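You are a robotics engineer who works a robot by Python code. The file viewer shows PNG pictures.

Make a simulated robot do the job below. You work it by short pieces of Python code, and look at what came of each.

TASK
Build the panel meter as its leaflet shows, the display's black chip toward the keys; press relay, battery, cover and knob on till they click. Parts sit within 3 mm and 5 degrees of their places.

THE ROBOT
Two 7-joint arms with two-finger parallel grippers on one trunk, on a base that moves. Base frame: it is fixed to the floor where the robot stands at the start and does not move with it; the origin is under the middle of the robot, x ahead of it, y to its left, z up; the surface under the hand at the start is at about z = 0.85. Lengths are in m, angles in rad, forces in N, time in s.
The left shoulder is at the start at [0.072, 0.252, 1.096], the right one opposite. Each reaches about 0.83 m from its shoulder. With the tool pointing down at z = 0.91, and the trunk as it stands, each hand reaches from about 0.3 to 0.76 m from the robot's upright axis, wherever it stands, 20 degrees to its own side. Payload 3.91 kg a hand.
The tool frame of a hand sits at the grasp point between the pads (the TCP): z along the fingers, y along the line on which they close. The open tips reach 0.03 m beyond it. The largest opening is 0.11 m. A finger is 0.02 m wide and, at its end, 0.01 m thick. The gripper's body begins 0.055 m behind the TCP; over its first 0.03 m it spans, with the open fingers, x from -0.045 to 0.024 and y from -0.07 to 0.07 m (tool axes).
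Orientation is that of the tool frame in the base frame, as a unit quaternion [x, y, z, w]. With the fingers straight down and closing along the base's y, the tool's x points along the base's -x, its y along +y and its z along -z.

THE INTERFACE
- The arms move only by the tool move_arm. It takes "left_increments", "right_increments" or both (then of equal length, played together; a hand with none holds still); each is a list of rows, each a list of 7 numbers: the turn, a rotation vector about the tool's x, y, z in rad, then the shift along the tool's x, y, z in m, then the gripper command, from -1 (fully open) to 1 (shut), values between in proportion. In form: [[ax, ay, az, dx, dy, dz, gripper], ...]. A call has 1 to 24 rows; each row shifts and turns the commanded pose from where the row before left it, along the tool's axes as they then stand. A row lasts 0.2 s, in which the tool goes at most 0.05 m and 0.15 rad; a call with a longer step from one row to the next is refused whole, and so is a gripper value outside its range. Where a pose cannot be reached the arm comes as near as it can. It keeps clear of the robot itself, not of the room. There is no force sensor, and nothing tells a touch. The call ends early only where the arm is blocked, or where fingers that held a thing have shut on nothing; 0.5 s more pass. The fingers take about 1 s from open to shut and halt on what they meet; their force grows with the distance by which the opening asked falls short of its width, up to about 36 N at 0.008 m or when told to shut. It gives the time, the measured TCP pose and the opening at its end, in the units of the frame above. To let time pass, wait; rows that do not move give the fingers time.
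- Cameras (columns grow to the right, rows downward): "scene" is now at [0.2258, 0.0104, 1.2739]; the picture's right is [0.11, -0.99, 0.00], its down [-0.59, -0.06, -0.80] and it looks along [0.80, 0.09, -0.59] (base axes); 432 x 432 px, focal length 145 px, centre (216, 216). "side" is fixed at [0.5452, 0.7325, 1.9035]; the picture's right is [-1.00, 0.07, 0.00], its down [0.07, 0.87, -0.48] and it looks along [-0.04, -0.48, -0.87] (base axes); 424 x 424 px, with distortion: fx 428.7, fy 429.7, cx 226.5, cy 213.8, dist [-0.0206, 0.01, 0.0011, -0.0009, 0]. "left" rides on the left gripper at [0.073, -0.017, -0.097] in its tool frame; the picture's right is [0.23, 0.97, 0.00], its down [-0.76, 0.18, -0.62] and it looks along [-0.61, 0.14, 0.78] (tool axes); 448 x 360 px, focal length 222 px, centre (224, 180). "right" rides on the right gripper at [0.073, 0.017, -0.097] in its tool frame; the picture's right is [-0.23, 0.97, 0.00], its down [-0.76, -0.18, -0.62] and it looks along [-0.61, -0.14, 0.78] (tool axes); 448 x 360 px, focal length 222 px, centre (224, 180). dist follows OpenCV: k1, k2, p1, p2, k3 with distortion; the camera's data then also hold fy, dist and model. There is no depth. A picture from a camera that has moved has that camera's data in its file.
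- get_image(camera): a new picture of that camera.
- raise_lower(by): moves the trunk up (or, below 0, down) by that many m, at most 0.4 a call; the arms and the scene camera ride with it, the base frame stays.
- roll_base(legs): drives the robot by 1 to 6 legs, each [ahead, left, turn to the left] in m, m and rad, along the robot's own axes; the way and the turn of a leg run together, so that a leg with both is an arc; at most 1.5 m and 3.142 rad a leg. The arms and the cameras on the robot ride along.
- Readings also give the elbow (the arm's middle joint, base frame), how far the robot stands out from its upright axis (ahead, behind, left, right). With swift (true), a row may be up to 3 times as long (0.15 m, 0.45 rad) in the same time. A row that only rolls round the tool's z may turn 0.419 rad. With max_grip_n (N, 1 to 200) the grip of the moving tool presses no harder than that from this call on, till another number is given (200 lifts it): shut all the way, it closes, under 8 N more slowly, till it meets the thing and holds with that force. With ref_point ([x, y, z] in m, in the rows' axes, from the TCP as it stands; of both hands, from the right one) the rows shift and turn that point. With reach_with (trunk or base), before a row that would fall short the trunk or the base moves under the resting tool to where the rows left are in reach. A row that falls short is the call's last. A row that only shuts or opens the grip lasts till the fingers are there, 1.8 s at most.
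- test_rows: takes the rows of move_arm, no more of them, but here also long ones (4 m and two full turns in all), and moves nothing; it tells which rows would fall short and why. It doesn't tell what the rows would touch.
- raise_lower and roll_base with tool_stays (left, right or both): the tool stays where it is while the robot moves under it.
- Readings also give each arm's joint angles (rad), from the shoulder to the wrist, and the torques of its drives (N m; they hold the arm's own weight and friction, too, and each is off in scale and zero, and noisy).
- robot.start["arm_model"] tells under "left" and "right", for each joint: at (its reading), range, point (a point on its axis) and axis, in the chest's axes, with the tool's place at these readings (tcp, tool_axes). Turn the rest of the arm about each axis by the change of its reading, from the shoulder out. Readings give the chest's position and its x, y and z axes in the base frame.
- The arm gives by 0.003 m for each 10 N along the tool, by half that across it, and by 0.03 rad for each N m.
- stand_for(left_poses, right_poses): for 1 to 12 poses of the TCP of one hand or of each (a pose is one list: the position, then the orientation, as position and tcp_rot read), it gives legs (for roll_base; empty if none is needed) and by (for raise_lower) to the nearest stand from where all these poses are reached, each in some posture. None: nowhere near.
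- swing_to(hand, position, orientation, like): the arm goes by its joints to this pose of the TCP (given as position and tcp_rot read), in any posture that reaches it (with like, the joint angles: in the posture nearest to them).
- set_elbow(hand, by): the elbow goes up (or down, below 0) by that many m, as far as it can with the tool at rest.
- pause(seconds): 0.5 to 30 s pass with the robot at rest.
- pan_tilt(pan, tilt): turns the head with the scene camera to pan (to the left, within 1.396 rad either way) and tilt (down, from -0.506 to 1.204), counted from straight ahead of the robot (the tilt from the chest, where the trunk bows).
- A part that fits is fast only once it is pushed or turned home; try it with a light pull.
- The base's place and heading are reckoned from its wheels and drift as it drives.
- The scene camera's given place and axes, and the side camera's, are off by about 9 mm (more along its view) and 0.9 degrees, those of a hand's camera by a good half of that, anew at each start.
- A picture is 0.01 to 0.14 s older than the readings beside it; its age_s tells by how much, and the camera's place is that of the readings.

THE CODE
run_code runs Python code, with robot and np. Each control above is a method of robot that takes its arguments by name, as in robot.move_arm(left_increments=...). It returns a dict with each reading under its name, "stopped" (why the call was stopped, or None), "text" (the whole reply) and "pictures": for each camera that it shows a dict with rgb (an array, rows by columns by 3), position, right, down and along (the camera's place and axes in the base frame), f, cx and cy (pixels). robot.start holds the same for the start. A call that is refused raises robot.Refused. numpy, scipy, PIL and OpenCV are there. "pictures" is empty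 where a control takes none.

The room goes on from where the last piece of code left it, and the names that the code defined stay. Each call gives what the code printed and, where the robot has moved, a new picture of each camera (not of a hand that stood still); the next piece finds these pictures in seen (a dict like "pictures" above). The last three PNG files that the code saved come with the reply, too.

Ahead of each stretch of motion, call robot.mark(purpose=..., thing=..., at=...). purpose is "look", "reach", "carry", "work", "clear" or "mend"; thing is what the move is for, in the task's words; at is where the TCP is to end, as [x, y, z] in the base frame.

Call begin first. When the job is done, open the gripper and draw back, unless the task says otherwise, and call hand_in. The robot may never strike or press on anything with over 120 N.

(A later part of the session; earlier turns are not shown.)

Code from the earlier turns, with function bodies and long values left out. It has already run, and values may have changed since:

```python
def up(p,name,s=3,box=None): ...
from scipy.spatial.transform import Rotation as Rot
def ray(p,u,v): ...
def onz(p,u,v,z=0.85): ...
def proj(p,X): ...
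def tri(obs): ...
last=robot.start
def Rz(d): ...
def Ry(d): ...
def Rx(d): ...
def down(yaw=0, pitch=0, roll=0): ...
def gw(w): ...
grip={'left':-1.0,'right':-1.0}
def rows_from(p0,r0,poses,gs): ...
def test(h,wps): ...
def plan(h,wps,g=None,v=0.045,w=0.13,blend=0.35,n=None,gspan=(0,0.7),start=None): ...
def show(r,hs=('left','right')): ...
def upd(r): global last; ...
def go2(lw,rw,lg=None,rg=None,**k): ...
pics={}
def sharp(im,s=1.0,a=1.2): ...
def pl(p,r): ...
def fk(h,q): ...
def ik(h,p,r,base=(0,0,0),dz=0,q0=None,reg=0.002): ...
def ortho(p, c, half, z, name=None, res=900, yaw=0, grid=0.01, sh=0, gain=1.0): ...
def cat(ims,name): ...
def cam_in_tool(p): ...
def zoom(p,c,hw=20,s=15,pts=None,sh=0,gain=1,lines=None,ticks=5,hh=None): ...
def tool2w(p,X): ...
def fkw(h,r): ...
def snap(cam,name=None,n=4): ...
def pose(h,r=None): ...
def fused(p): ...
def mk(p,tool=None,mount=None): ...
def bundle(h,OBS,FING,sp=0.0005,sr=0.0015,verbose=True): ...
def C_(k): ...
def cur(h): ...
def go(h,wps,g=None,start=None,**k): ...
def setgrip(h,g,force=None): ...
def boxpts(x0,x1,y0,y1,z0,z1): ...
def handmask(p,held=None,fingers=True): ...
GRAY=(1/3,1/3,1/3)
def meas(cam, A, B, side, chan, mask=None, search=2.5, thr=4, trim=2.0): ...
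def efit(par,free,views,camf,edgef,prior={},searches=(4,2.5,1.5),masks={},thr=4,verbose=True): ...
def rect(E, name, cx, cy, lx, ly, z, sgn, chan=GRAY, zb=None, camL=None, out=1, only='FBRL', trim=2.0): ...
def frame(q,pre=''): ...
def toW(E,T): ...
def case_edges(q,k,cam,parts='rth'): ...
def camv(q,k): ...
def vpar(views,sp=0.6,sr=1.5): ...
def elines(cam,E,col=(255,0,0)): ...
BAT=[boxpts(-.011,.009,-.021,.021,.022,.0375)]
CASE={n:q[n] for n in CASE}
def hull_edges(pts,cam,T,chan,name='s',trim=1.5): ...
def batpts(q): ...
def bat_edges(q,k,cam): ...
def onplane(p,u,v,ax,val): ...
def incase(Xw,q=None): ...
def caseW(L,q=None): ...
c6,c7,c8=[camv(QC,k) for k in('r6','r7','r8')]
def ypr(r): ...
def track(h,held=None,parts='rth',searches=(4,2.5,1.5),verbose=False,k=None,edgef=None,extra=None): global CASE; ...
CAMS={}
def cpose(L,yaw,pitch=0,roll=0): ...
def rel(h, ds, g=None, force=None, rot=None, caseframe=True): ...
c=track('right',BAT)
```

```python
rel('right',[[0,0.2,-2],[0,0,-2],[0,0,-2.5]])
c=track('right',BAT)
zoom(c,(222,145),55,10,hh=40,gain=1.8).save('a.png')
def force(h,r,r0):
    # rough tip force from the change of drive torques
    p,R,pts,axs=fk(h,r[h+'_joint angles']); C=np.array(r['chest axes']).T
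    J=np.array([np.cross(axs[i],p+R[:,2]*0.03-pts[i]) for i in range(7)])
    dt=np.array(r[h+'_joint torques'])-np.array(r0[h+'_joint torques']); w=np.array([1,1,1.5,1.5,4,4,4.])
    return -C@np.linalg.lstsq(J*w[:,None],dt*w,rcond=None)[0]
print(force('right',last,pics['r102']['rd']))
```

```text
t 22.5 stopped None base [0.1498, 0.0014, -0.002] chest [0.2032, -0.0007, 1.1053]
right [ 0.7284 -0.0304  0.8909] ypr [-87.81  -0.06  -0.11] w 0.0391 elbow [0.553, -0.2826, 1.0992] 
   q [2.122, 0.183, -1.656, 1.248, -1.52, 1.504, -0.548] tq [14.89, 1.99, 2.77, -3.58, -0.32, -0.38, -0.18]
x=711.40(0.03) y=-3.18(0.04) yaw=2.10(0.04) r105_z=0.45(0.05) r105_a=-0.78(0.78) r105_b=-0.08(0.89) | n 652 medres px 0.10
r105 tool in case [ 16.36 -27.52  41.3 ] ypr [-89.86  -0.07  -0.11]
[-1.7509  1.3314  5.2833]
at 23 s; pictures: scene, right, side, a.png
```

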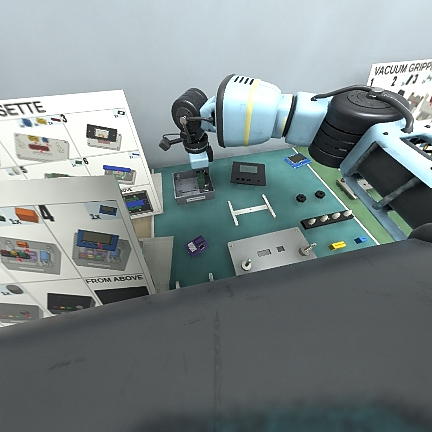

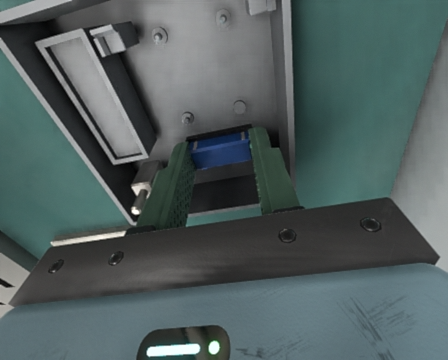

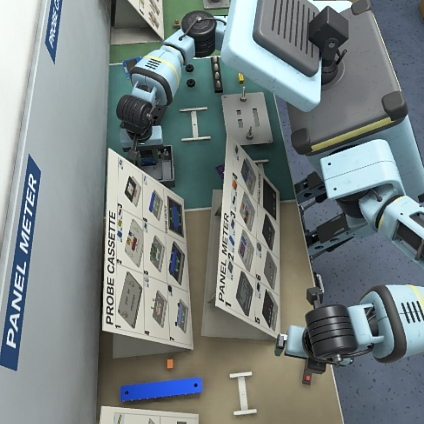

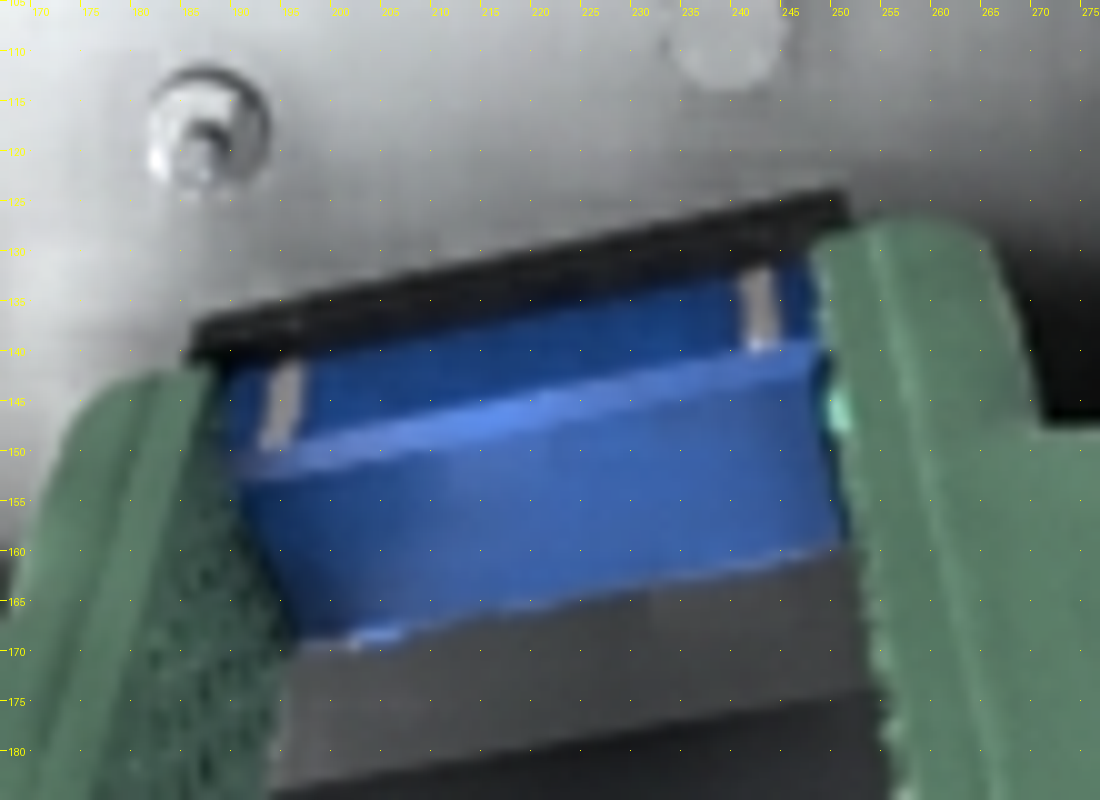

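```python
robot.mark(purpose='work',thing='battery',at=list(map(float,caseW([16.3,-28,39.7]))))
rel('right',[[0,0,-2],[0,0,-2],[0,0,-2]])
c=track('right',BAT); print(force('right',last,pics['r102']['rd']))
zoom(c,(222,145),55,10,hh=40,gain=1.8).save('a.png')
```

```text
t 23.2 stopped None base [0.1498, 0.0014, -0.002] chest [0.2017, -0.0004, 1.1044]
right [ 0.7282 -0.0302  0.8909] ypr [-87.84   0.    -0.03] w 0.0391 elbow [0.553, -0.2826, 1.0992] 
   q [2.122, 0.182, -1.655, 1.244, -1.52, 1.504, -0.55] tq [10.73, 0.84, 1.05, -4.0, -0.36, -0.55, -0.14]
x=711.30(0.03) y=-3.05(0.04) yaw=2.08(0.04) r106_z=0.50(0.05) r106_a=-0.97(0.79) r106_b=0.13(0.89) | n 651 medres px 0.10
r106 tool in case [ 16.33 -27.55  41.31] ypr [-89.87  -0.03  -0.06]
[-2.3944  0.3097 12.7776]
at 23 s; pictures: scene, side, a.png
```

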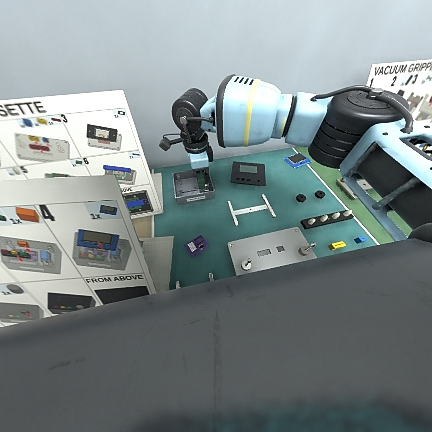

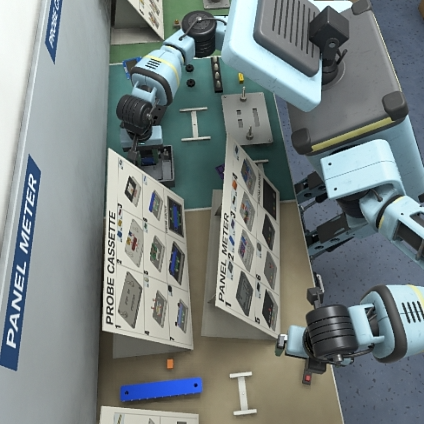

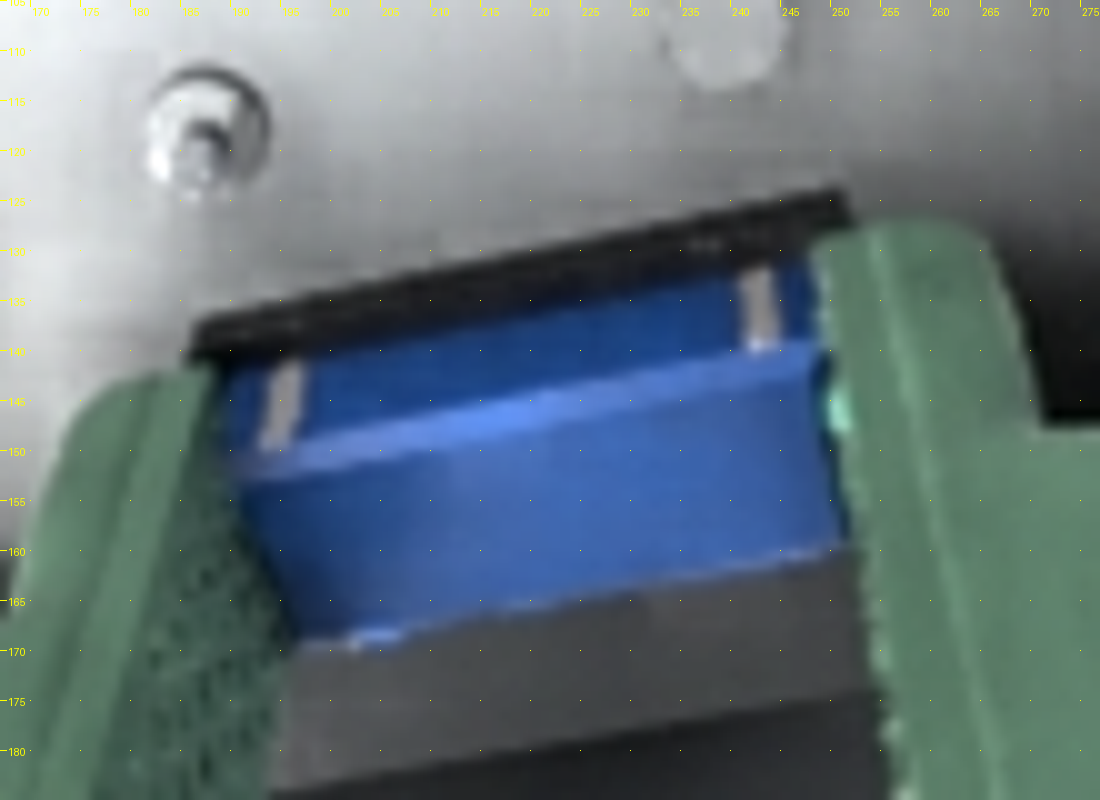

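```python
r=rel('right',[[0,0,-3],[0,0,-3],[0,0,-3]])
c=track('right',BAT); print(force('right',last,pics['r102']['rd']))
zoom(c,(222,145),55,10,hh=40,gain=1.8).save('a.png')
```

```text
t 24.2 stopped None base [0.1498, 0.0014, -0.002] chest [0.2005, -0.0002, 1.1047]
right [ 0.7283 -0.03    0.8905] ypr [-87.86  -0.17   0.22] w 0.0391 elbow [0.5585, -0.2824, 1.0964] 
   q [2.119, 0.178, -1.656, 1.237, -1.525, 1.504, -0.552] tq [1.94, -0.39, -2.63, -3.01, -0.37, -1.46, -0.11]
x=711.26(0.03) y=-3.01(0.04) yaw=2.08(0.04) r107_z=1.08(0.05) r107_a=-0.31(0.76) r107_b=0.35(0.91) | n 653 medres px 0.10
r107 tool in case [ 16.18 -27.46  41.32] ypr [-89.89  -0.16   0.2 ]
[-4.1169 -3.51   29.5363]
at 24 s; pictures: scene, side, a.png
```

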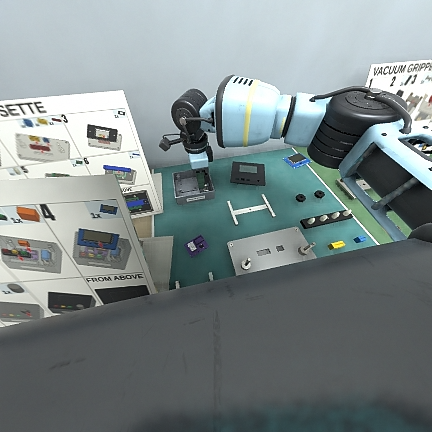

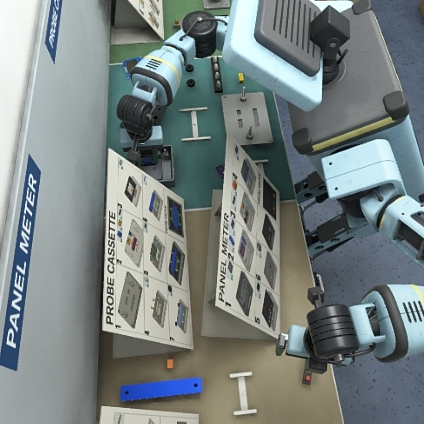

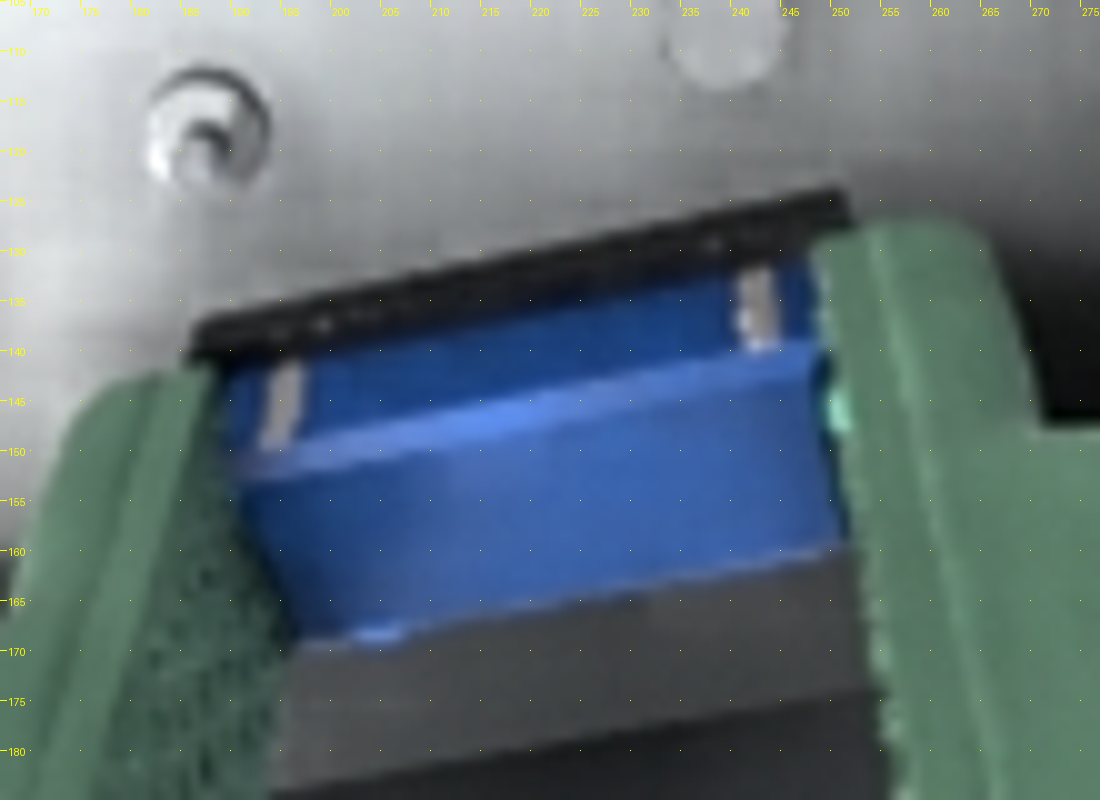

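```python
r=rel('right',[[0,0,8],[0,0,7],[0,0,3],[0,0,2.5]])
c=track('right',BAT); print(force('right',last,pics['r102']['rd']))
zoom(c,(222,145),55,10,hh=40,gain=1.8).save('a.png')
```

```text
t 25.4 stopped None base [0.1499, 0.0014, -0.002] chest [0.2039, -0.0, 1.1044]
right [ 0.7299 -0.0321  0.894 ] ypr [-87.87  -0.11  -0.24] w 0.0391 elbow [0.554, -0.2829, 1.1018] 
   q [2.126, 0.185, -1.651, 1.244, -1.518, 1.513, -0.552] tq [18.16, 0.34, 4.54, -2.54, 0.14, -0.42, -0.08]
x=712.72(0.05) y=-0.40(0.09) yaw=1.99(0.04) r108_z=-2.75(0.11) r108_a=-0.62(0.88) r108_b=-5.36(1.92) | n 527 medres px 0.10
r108 tool in case [ 16.22 -32.18  41.25] ypr [-89.83  -0.19   0.09]
[ 0.2703 -0.0827 -0.8955]
at 25 s; pictures: scene, right, side, a.png
```

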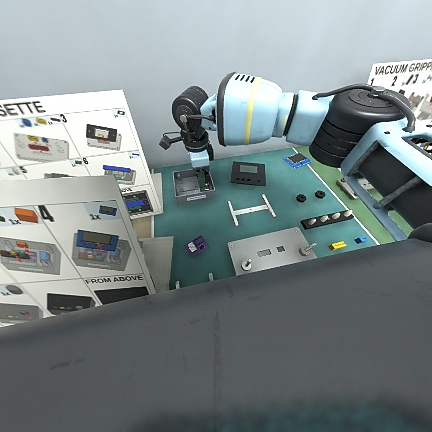

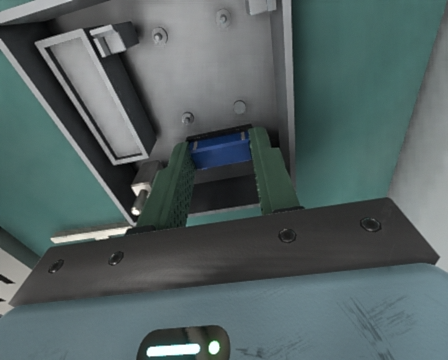

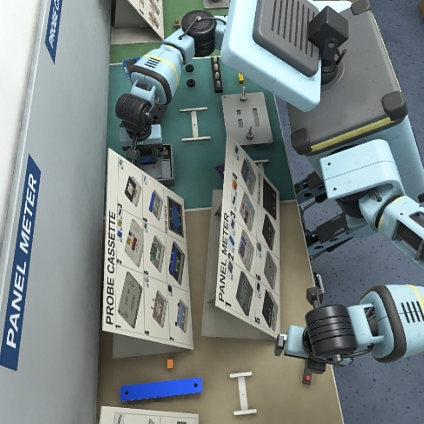

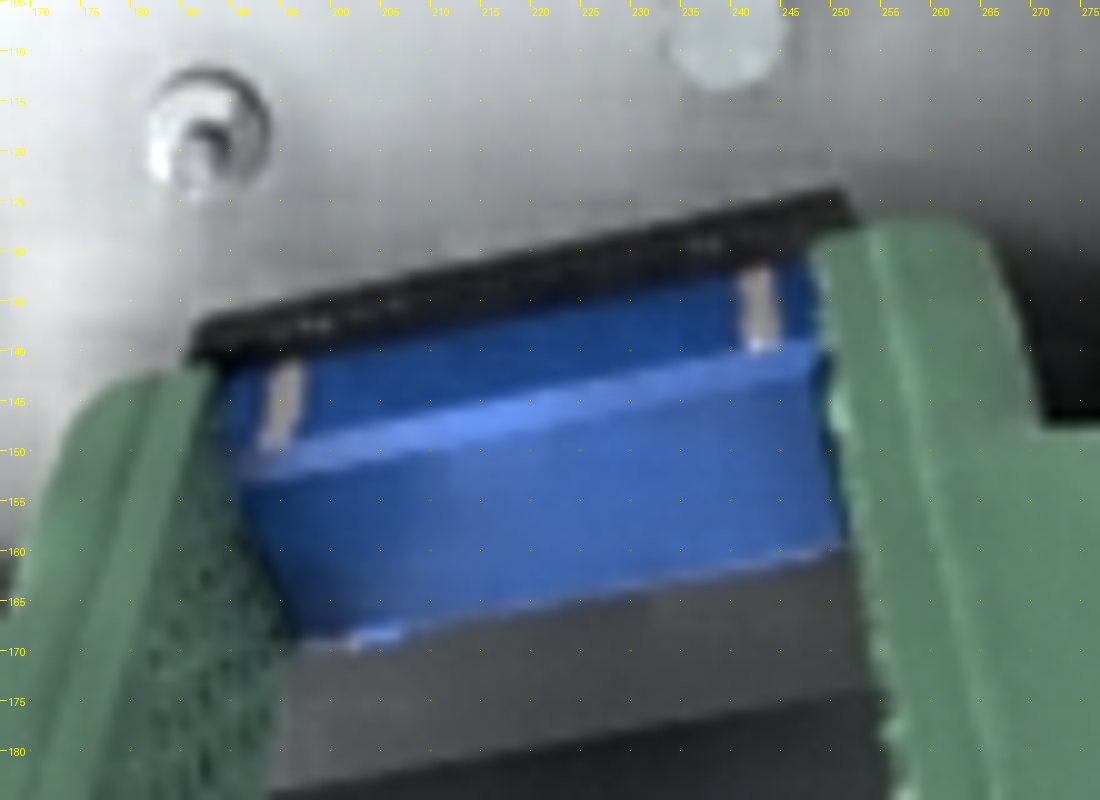

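```python
robot.mark(purpose='clear',thing='battery',at=[0.728,-0.031,0.95])
r=rel('right',[[0,0,-2],[0,0,-2]])
setgrip('right',gw(0.045))
CASE.update(x=712.3,y=-4.3)
r=rel('right',[[0,0,10],[0,0,25],[0,0,25]])
c=track('right',None,'rt',searches=(4,3,2,1.5))
zoom(c,(180,100),130,5,hh=95,gain=1.3,lines=elines(c,case_edges(CASE,'',c,'rt'))).save('a.png')
def plane(p,a,b):
    o,d1=ray(p,*a);_,d2=ray(p,*b);n=np.cross(d1,d2);n/=np.linalg.norm(n);return n,n@o
pls=[plane(C_('r0'),(1235/3,0),(1344/3,205/3)),plane(pics['0left'],(527/3,213/3),(375/3,640/3))]
for z in(0.86,0.95,1.0,1.07,1.11):
    print(z,np.linalg.solve([pls[0][0][:2],pls[1][0][:2]],[pl_[1]-pl_[0][2]*z for pl_ in pls]))
cat([ortho(cc,(0.505,0.008),0.045,0.852,res=600,gain=1.5) for cc in (C_('r0'),c7,c6)],'b.png')
```

```text
t 25.9 stopped None base [0.1499, 0.0014, -0.002] chest [0.2039, -0.0001, 1.1044]
right [ 0.7297 -0.0308  0.8909] ypr [-87.8   -0.14  -0.15] w 0.0391 elbow [0.5539, -0.2809, 1.1017] 
   q [2.122, 0.182, -1.653, 1.243, -1.522, 1.508, -0.552] tq [16.74, 0.11, 3.91, -2.84, 0.07, -0.6, -0.11]
t 26.5 stopped None base [0.1499, 0.0014, -0.002] chest [0.2039, -0.0001, 1.1044]
right [ 0.73   -0.0315  0.8906] ypr [-87.77  -0.19   0.06] w 0.0448 elbow [0.5535, -0.2835, 1.0989] 
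   q [2.121, 0.183, -1.655, 1.246, -1.525, 1.504, -0.548] tq [16.97, -0.08, 4.59, -3.22, 0.18, -0.32, -0.11]
t 27.5 stopped None base [0.1498, 0.0014, -0.002] chest [0.2028, -0.0001, 1.104]
right [ 0.7285 -0.0305  0.9526] ypr [-87.8   -0.23   0.08] w 0.0448 elbow [0.5527, -0.2827, 1.1318] 
   q [2.227, 0.18, -1.623, 1.237, -1.445, 1.587, -0.553] tq [16.79, 0.63, 4.04, -3.69, 0.12, -0.33, -0.08]
x=712.77(0.12) y=-4.00(0.11) yaw=2.05(0.04) r109_z=0.60(0.08) r109_a=-0.36(1.15) r109_b=-0.69(1.40) | n 514 medres px 0.10
r109 tool in case [ 15.31 -26.79 103.22] ypr [-89.84  -0.21   0.1 ]
0.86 [0.3474 0.0967]
0.95 [0.4008 0.0899]
1.0 [0.4305 0.0862]
1.07 [0.472  0.0809]
1.11 [0.4957 0.0779]
at 28 s; pictures: scene, right, side, a.png, b.png
```

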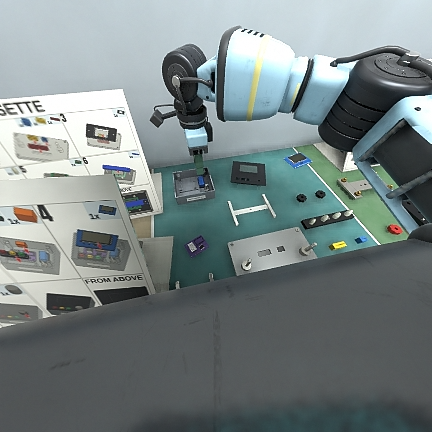

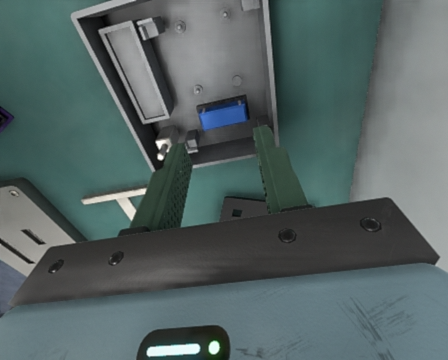

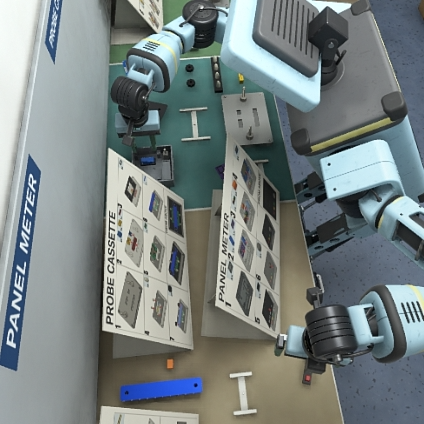

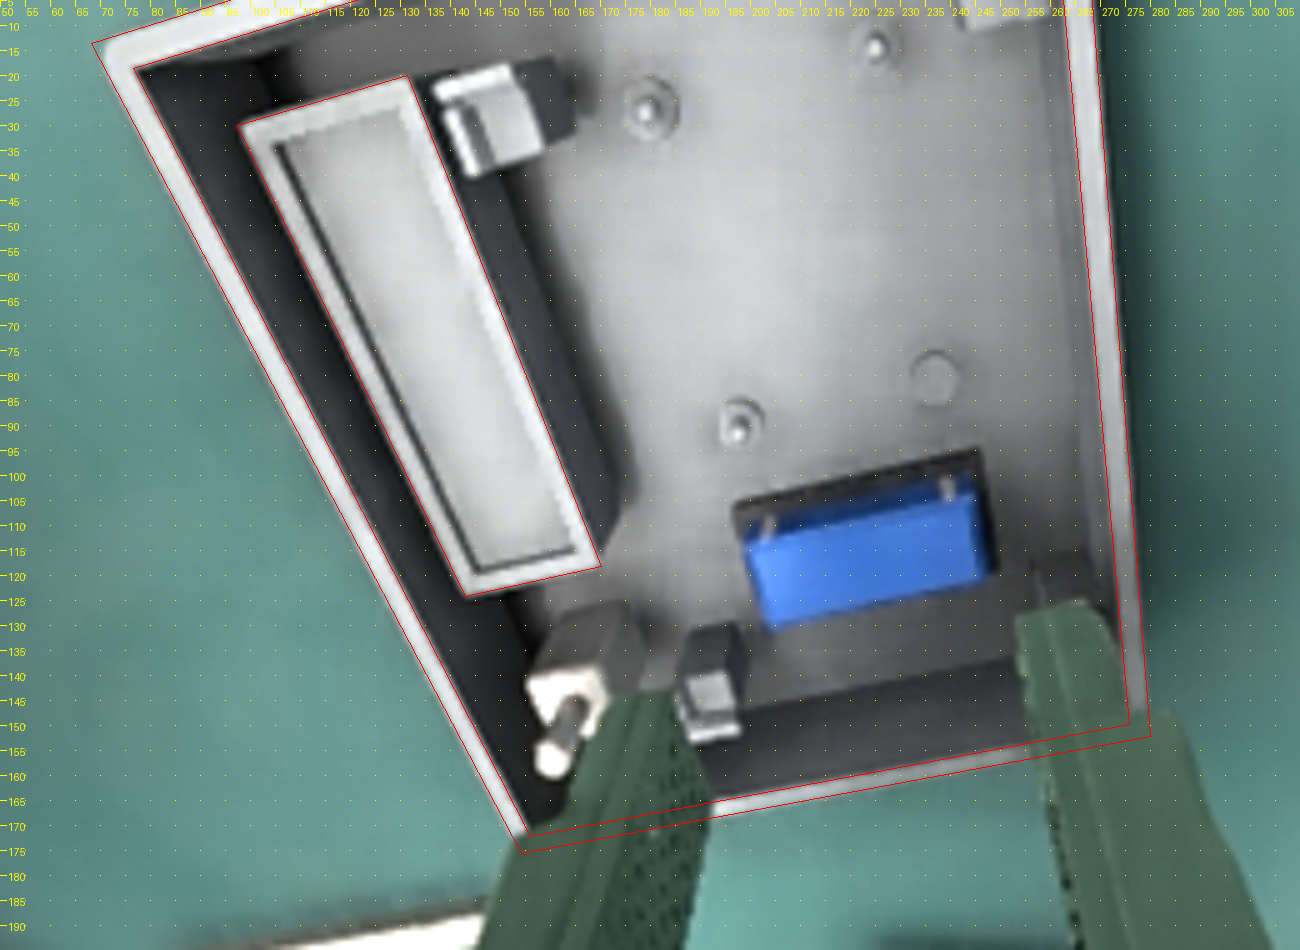

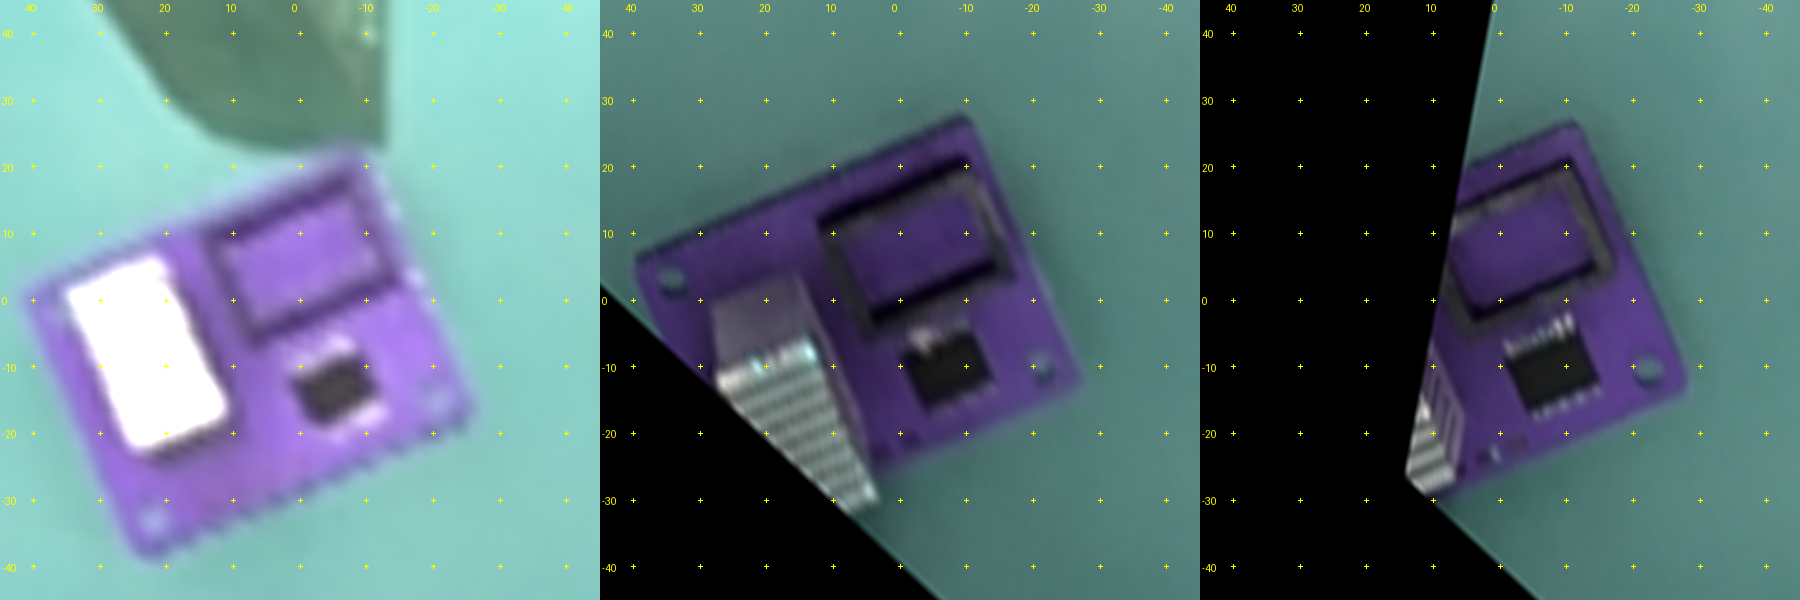

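```python
def tip(p,r): return (np.array(p,float)-r.apply([0,0,0.03]),r)
RB=down(-67,-8)
robot.mark(purpose='reach',thing='purple board',at=list(map(float,tip([0.496,0.0255,0.8565],RB)[0])))
r=go('right',[([0.62,-0.015,0.95],down(-78,-4)),tip([0.505,0.022,0.888],RB)],g=gw(0.04))
p=snap('right','b1'); zoom(p,(215,115),75,9,hh=60,gain=1.2).save('a.png')
cat([ortho(C_('b1'),(0.501,0.014),0.04,z,res=700,yaw=23,gain=1.2) for z in (0.8516,0.8626)],'b.png')
```

```text
t 29.4 stopped None base [0.1499, 0.0014, -0.002] chest [0.2038, -0.0002, 1.1056]
right [0.5059 0.0192 0.9185] ypr [-67.34   8.09  -0.15] w 0.0397 elbow [0.5483, -0.313, 1.1104] 
   q [2.15, 0.271, -1.585, 2.046, -1.496, 1.41, -0.195] tq [12.08, 0.41, 4.63, -2.92, 0.23, -0.5, -0.08]
at 29 s; pictures: scene, right, side, a.png, b.png
```

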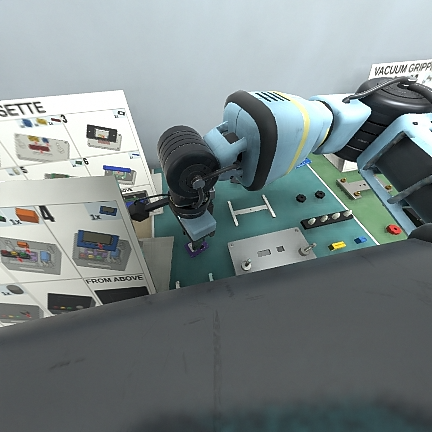

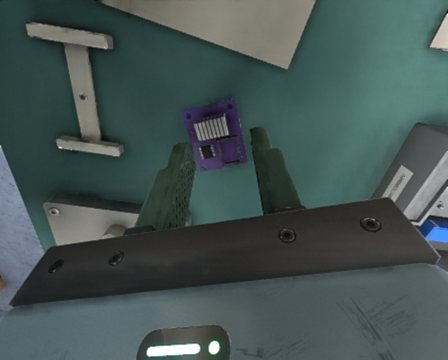

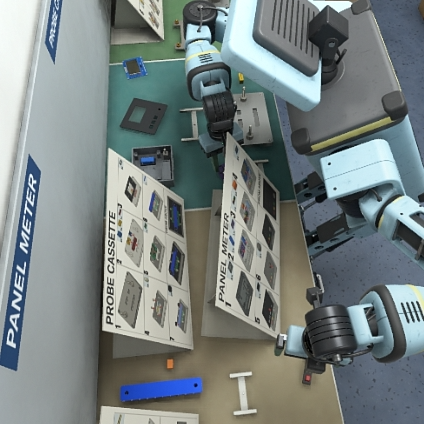

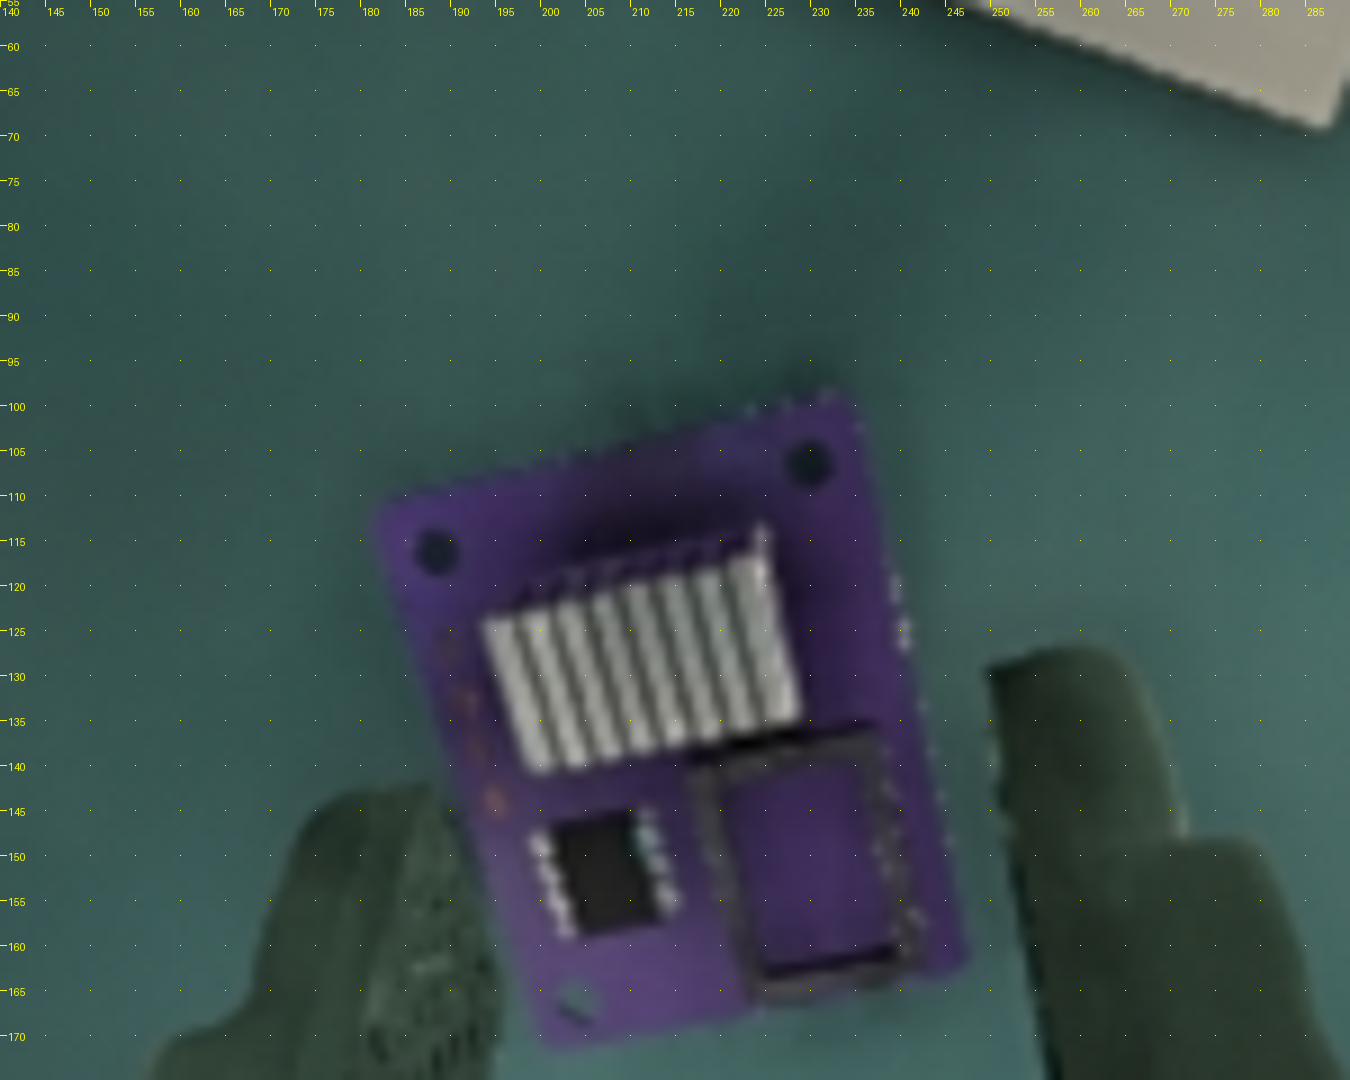

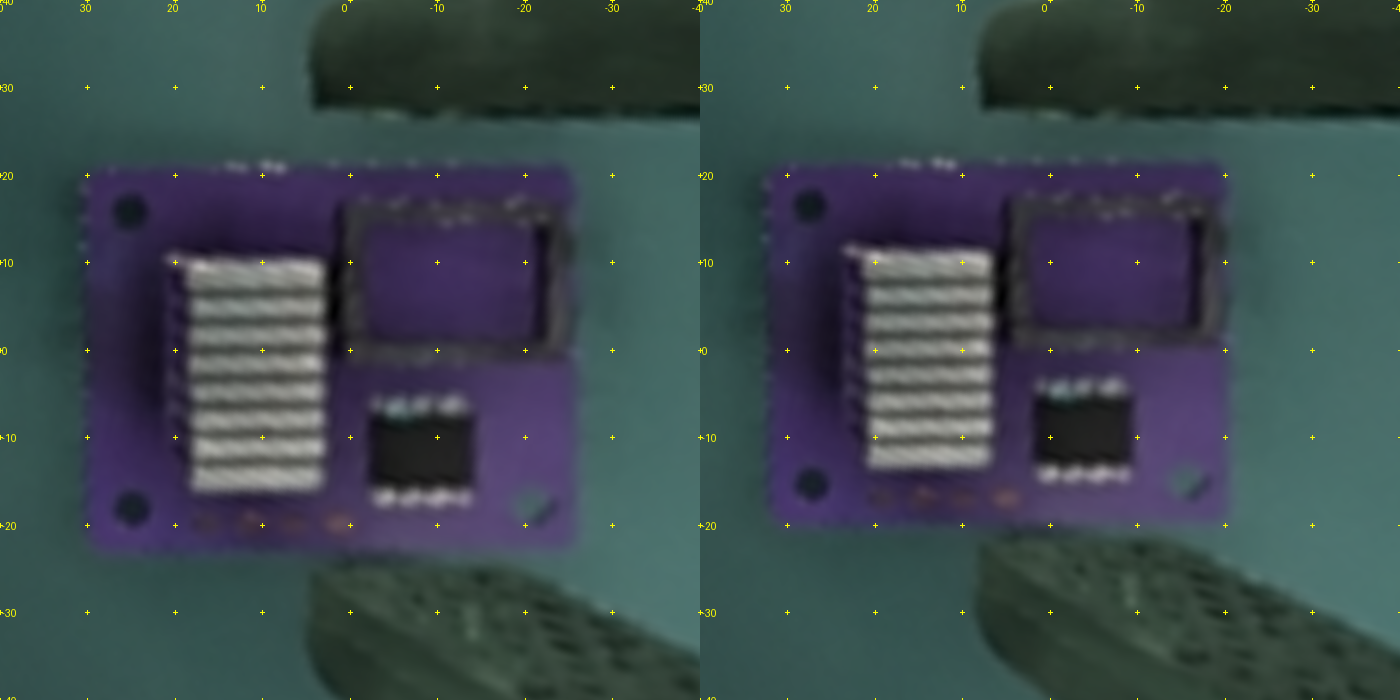

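```python
PURP=(0.5,-1,0.5)
def circ(E,name,cx,cy,rad,z,sgn,chan=GRAY,n=10,angs=None):
    for i,a in enumerate(np.arange(n)*2*np.pi/n if angs is None else angs):
        nn=np.array([np.cos(a),np.sin(a),0]); t=np.array([-nn[1],nn[0],0]); c=np.array([cx,cy,z])+rad*nn
        E[name+str(i)]=(c-0.5*t,c+0.5*t,-sgn*nn,chan,0.0)
def board_edges(q,k,cam,parts='bhs'):
    T=frame(q); cl=T[1].T@(cam['position']-T[0])*1000; E={}
    if 'b' in parts: rect(E,'b',0,0,q['lx'],q['ly'],q['t'],1,PURP,zb=0,camL=cl,trim=4)
    if 'h' in parts and k!='r6': rect(E,'hs',q['sx'],q['sy'],q['slx'],q['sly'],q['sz'],1,(0,1,0))
    if 's' in parts:
        rect(E,'si',q['kx'],q['ky'],q['klx'],q['kly'],q['kz'],1,PURP,zb=q['t'],camL=cl,out=-1)
        rect(E,'so',q['kx'],q['ky'],q['klx']+2*q['kw'],q['kly']+2*q['kw'],q['kz'],-1,PURP,zb=q['t'],camL=cl,only='FBL' if k not in('r6','r7') else 'BLR')
    return toW(E,T)
BD=dict(x=499.6,y=15.7,z=850,yaw=22.8,lx=44,ly=56,t=1.6,sx=0,sy=12,slx=25,sly=14,sz=12,kx=9,ky=-13,klx=13.5,kly=21,kw=2.5,kz=5.5)
vs=['b1','r7','r6']; pr=vpar(vs,0.5); q=dict(BD); q.update({n:0 for n in pr}); pr.update(t=(1.8,0.3))
q=efit(q,list(BD)+list(vpar(vs)),vs,camv,board_edges,pr,searches=(3,2,1.5),masks={k:handmask(pics[k]) for k in vs},thr=2,verbose=2)
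BD={n:q[n] for n in BD}; cb1=camv(q,'b1')
def inpart(q,Xw): T=frame(q); return T[1].T@(np.array(Xw)-T[0])*1000
for u,v in[(188.5,116.4),(229.9,106.4),(204.1,166.4)]: print('hole',inpart(BD,onz(cb1,u,v,(BD['z']+BD['t'])/1000)))
ims=[]
for k in('r8','r102','r109'):
    cc,cq=CAMS[k]; ims.append(ortho(cc,caseW([16,19,0],cq),0.032,0.857,res=560,yaw=cq['yaw'],gain=1.3,sh=0.8,grid=0.005))
cat(ims,'a.png')
```

```text
b1:bF n11 0.19; b1:bB n29 -0.00; b1:bR n21 -0.20; b1:bL n24 0.00; b1:hsF n8 -0.03; b1:hsB n8 -0.00; b1:hsR n14 -0.01; b1:hsL n15 -0.10; b1:siF n10 -0.11; b1:siB n10 -0.14; b1:siR n6 0.23; b1:siL n7 -0.01; b1:soF n12 -0.08; b1:soB n12 -0.21; b1:soL n3 0.21; r7:bF n21 -0.20; r7:bB n34 -0.10; r7:bR n12 0.11; r7:bL n1 -0.31; r7:hsF n1 0.28; r7:hsB n9 0.00; r7:hsR n8 0.05; r7:siF n11 0.10; r7:siB n11 0.00; r7:siR n3 -0.07; r7:siL n4 0.18; r7:soB n14 0.01; r7:soR n5 -0.03; r7:soL n5 -0.08; r6:bF n31 -0.10; r6:bB n13 -0.00; r6:bR n17 -0.01; r6:siF n15 0.00; r6:siB n12 0.00; r6:siR n5 0.12; r6:siL n3 0.01; r6:soB n13 0.01; r6:soR n7 0.19; r6:soL n2 0.05; 
x=499.33(0.50) y=14.14(0.49) z=850.07(0.93) yaw=23.42(0.13) lx=43.65(0.21) ly=56.02(0.28) t=1.42(0.19) sx=0.14(0.12) sy=11.94(0.10) slx=24.56(0.19) sly=14.20(0.15) sz=12.51(0.25) kx=8.82(0.08) ky=-12.96(0.10) klx=13.49(0.15) kly=20.50(0.16) kw=2.30(0.10) kz=4.08(0.23) b1_x=0.02(0.49) b1_y=-1.31(0.57) b1_z=-0.65(0.66) b1_a=-0.68(1.70) b1_b=0.05(1.49) b1_c=0.25(1.43) r7_x=0.33(0.56) r7_y=0.18(0.46) r7_z=0.09(0.46) r7_a=0.04(1.42) r7_b=0.79(1.56) r7_c=-0.24(1.40) r6_x=-0.38(0.50) r6_y=0.37(0.51) r6_z=0.38(0.59) r6_a=0.44(1.53) r6_b=0.94(1.71) r6_c=-0.52(1.50) | n 466 medres px 0.10
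hole [-16.9266  23.072    1.4192]
hole [16.9163 23.2484  1.4192]
hole [-17.0873 -22.6231   1.4192]
at 29 s; pictures: a.png
```

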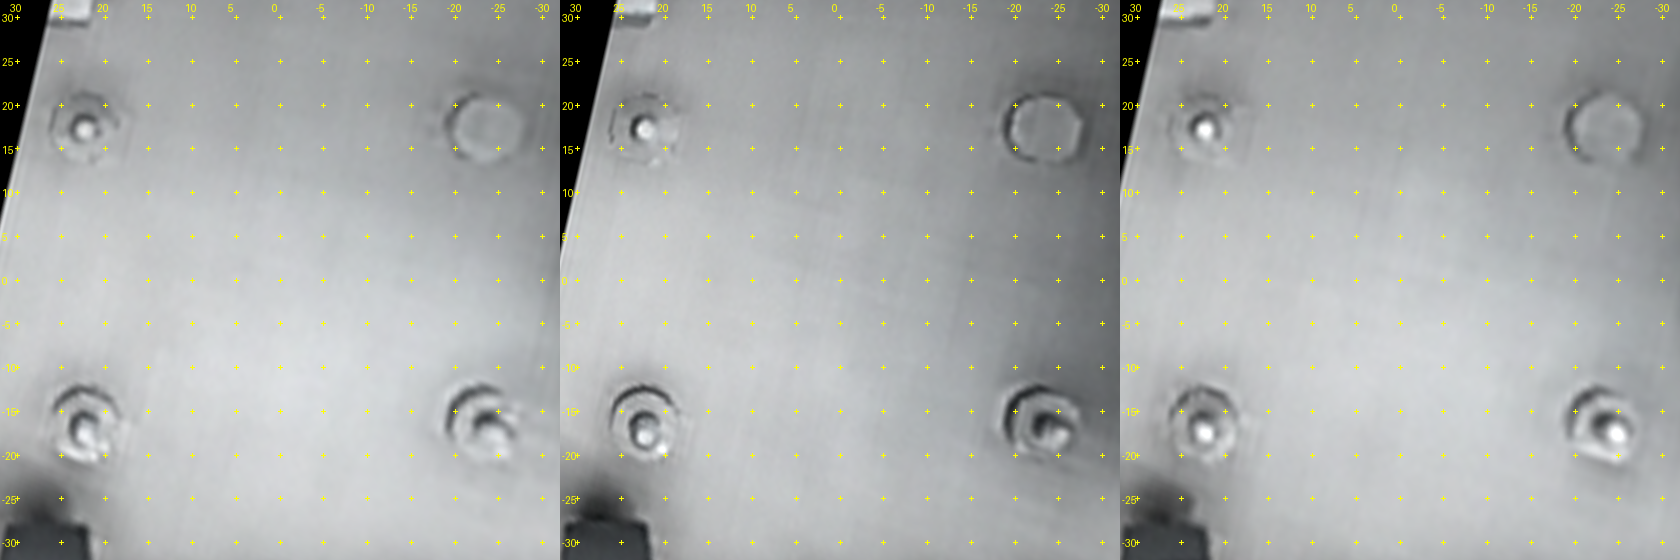

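```python
def partW(q,L): T=frame(q); return np.array(L,float)@T[1].T/1000+T[0]
RB=down(BD['yaw']-90,-8)
r=go('right',[tip(partW(BD,[0.2,11.5,17]),RB),tip(partW(BD,[0.1,12.2,6.3]),RB)],start=cb1['tcp'],v=0.015,g=gw(0.034))
p=snap('right','b2'); k='b2'; pr=vpar([k]); q=dict(BD); q.update({n:0 for n in pr})
q=efit(q,['x','y','yaw',k+'_z'],[k],camv,board_edges,pr,searches=(4,2,1.5),masks={k:handmask(p)},thr=2)
t,rr=camv(q,k)['tcp']; print(inpart(q,t+rr.apply([0,0,0.03])),ypr(rr)-[q['yaw'],0,0])
zoom(p,(215,140),60,9,hh=50,gain=1.4,lines=elines(camv(q,k),board_edges(q,k,camv(q,k)))).save('a.png'); QB2=q
```

```text
t 30.5 stopped None base [0.1499, 0.0014, -0.002] chest [0.2038, 0.0, 1.1056]
right [0.4979 0.0216 0.885 ] ypr [-66.37   8.05  -0.21] w 0.034 elbow [0.553, -0.3084, 1.0909] 
   q [2.094, 0.257, -1.639, 2.058, -1.576, 1.374, -0.185] tq [12.66, 0.15, 4.51, -2.14, 0.09, -0.57, -0.13]
x=499.62(0.05) y=14.49(0.10) yaw=23.24(0.14) b2_z=-0.15(0.23) | n 144 medres px 0.20
[ 1.2406 11.6572  5.0574] [-89.6083   8.0314  -0.1916]
at 31 s; pictures: scene, right, side, a.png
```

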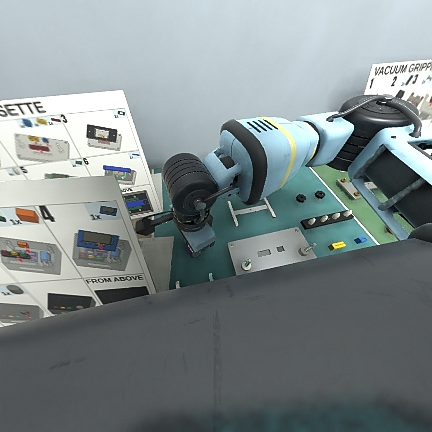

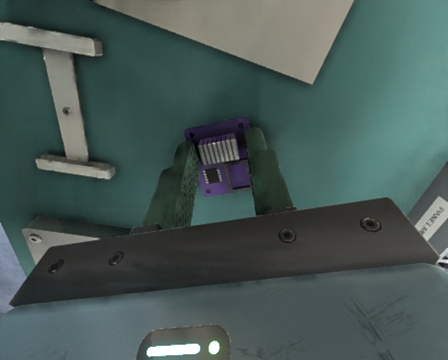

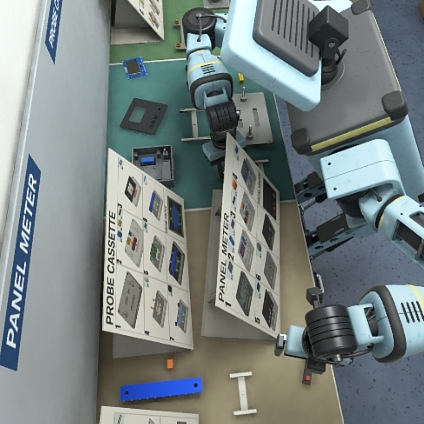

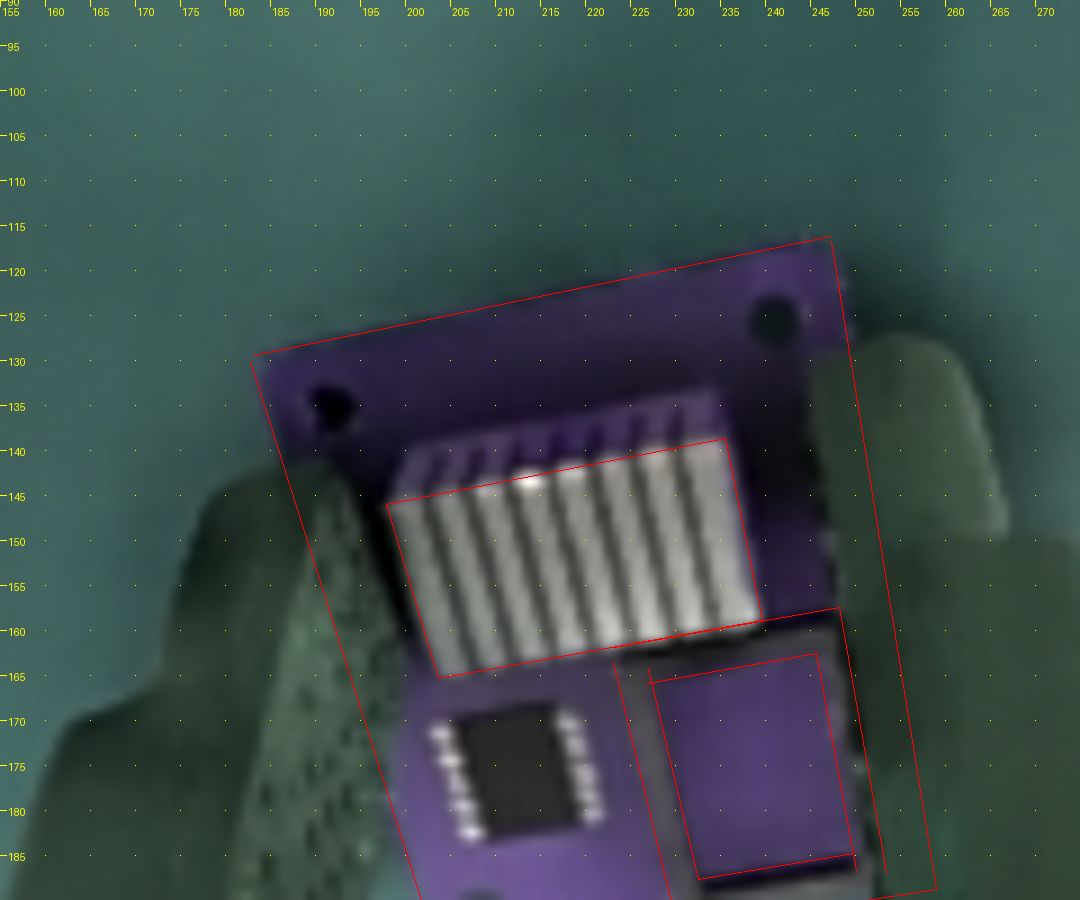

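```python
setgrip('right',1)
p=snap('right','b3')
robot.mark(purpose='carry',thing='purple board',at=list(map(float,caseW([16.3,26,42]))))
RP=down(CASE['yaw']-90,-8)
t0,r0=fused(p)
r=go('right',[(t0+[0.002,-0.003,0.025],RB),([0.56,0.0,0.945],down(-74,-8)),tip(caseW([10,24,68]),RP),tip(caseW([16.3,28,52]),RP)],start=(t0,r0),v=0.04)
p=snap('right','b4'); up(p,'a.png',3)
```

```text
t 31.1 stopped None base [0.1498, 0.0014, -0.002] chest [0.2037, -0.0002, 1.1056]
right [0.4978 0.0213 0.8857] ypr [-66.38   8.08  -0.28] w 0.0228 elbow [0.553, -0.3084, 1.0909] 
   q [2.094, 0.258, -1.637, 2.059, -1.574, 1.374, -0.185] tq [12.35, 0.04, 4.84, -2.57, 0.07, -0.61, -0.12]
t 33.2 stopped None base [0.1498, 0.0014, -0.002] chest [0.2047, -0.0007, 1.1035]
right [0.7288 0.0199 0.9317] ypr [-87.86   7.98   0.27] w 0.0228 elbow [0.5533, -0.2613, 1.1085] 
   q [2.147, 0.117, -1.564, 1.187, -1.463, 1.478, -0.539] tq [17.27, 0.48, 4.7, -2.57, 0.28, -0.47, -0.11]
at 33 s; pictures: scene, right, side, a.png
```

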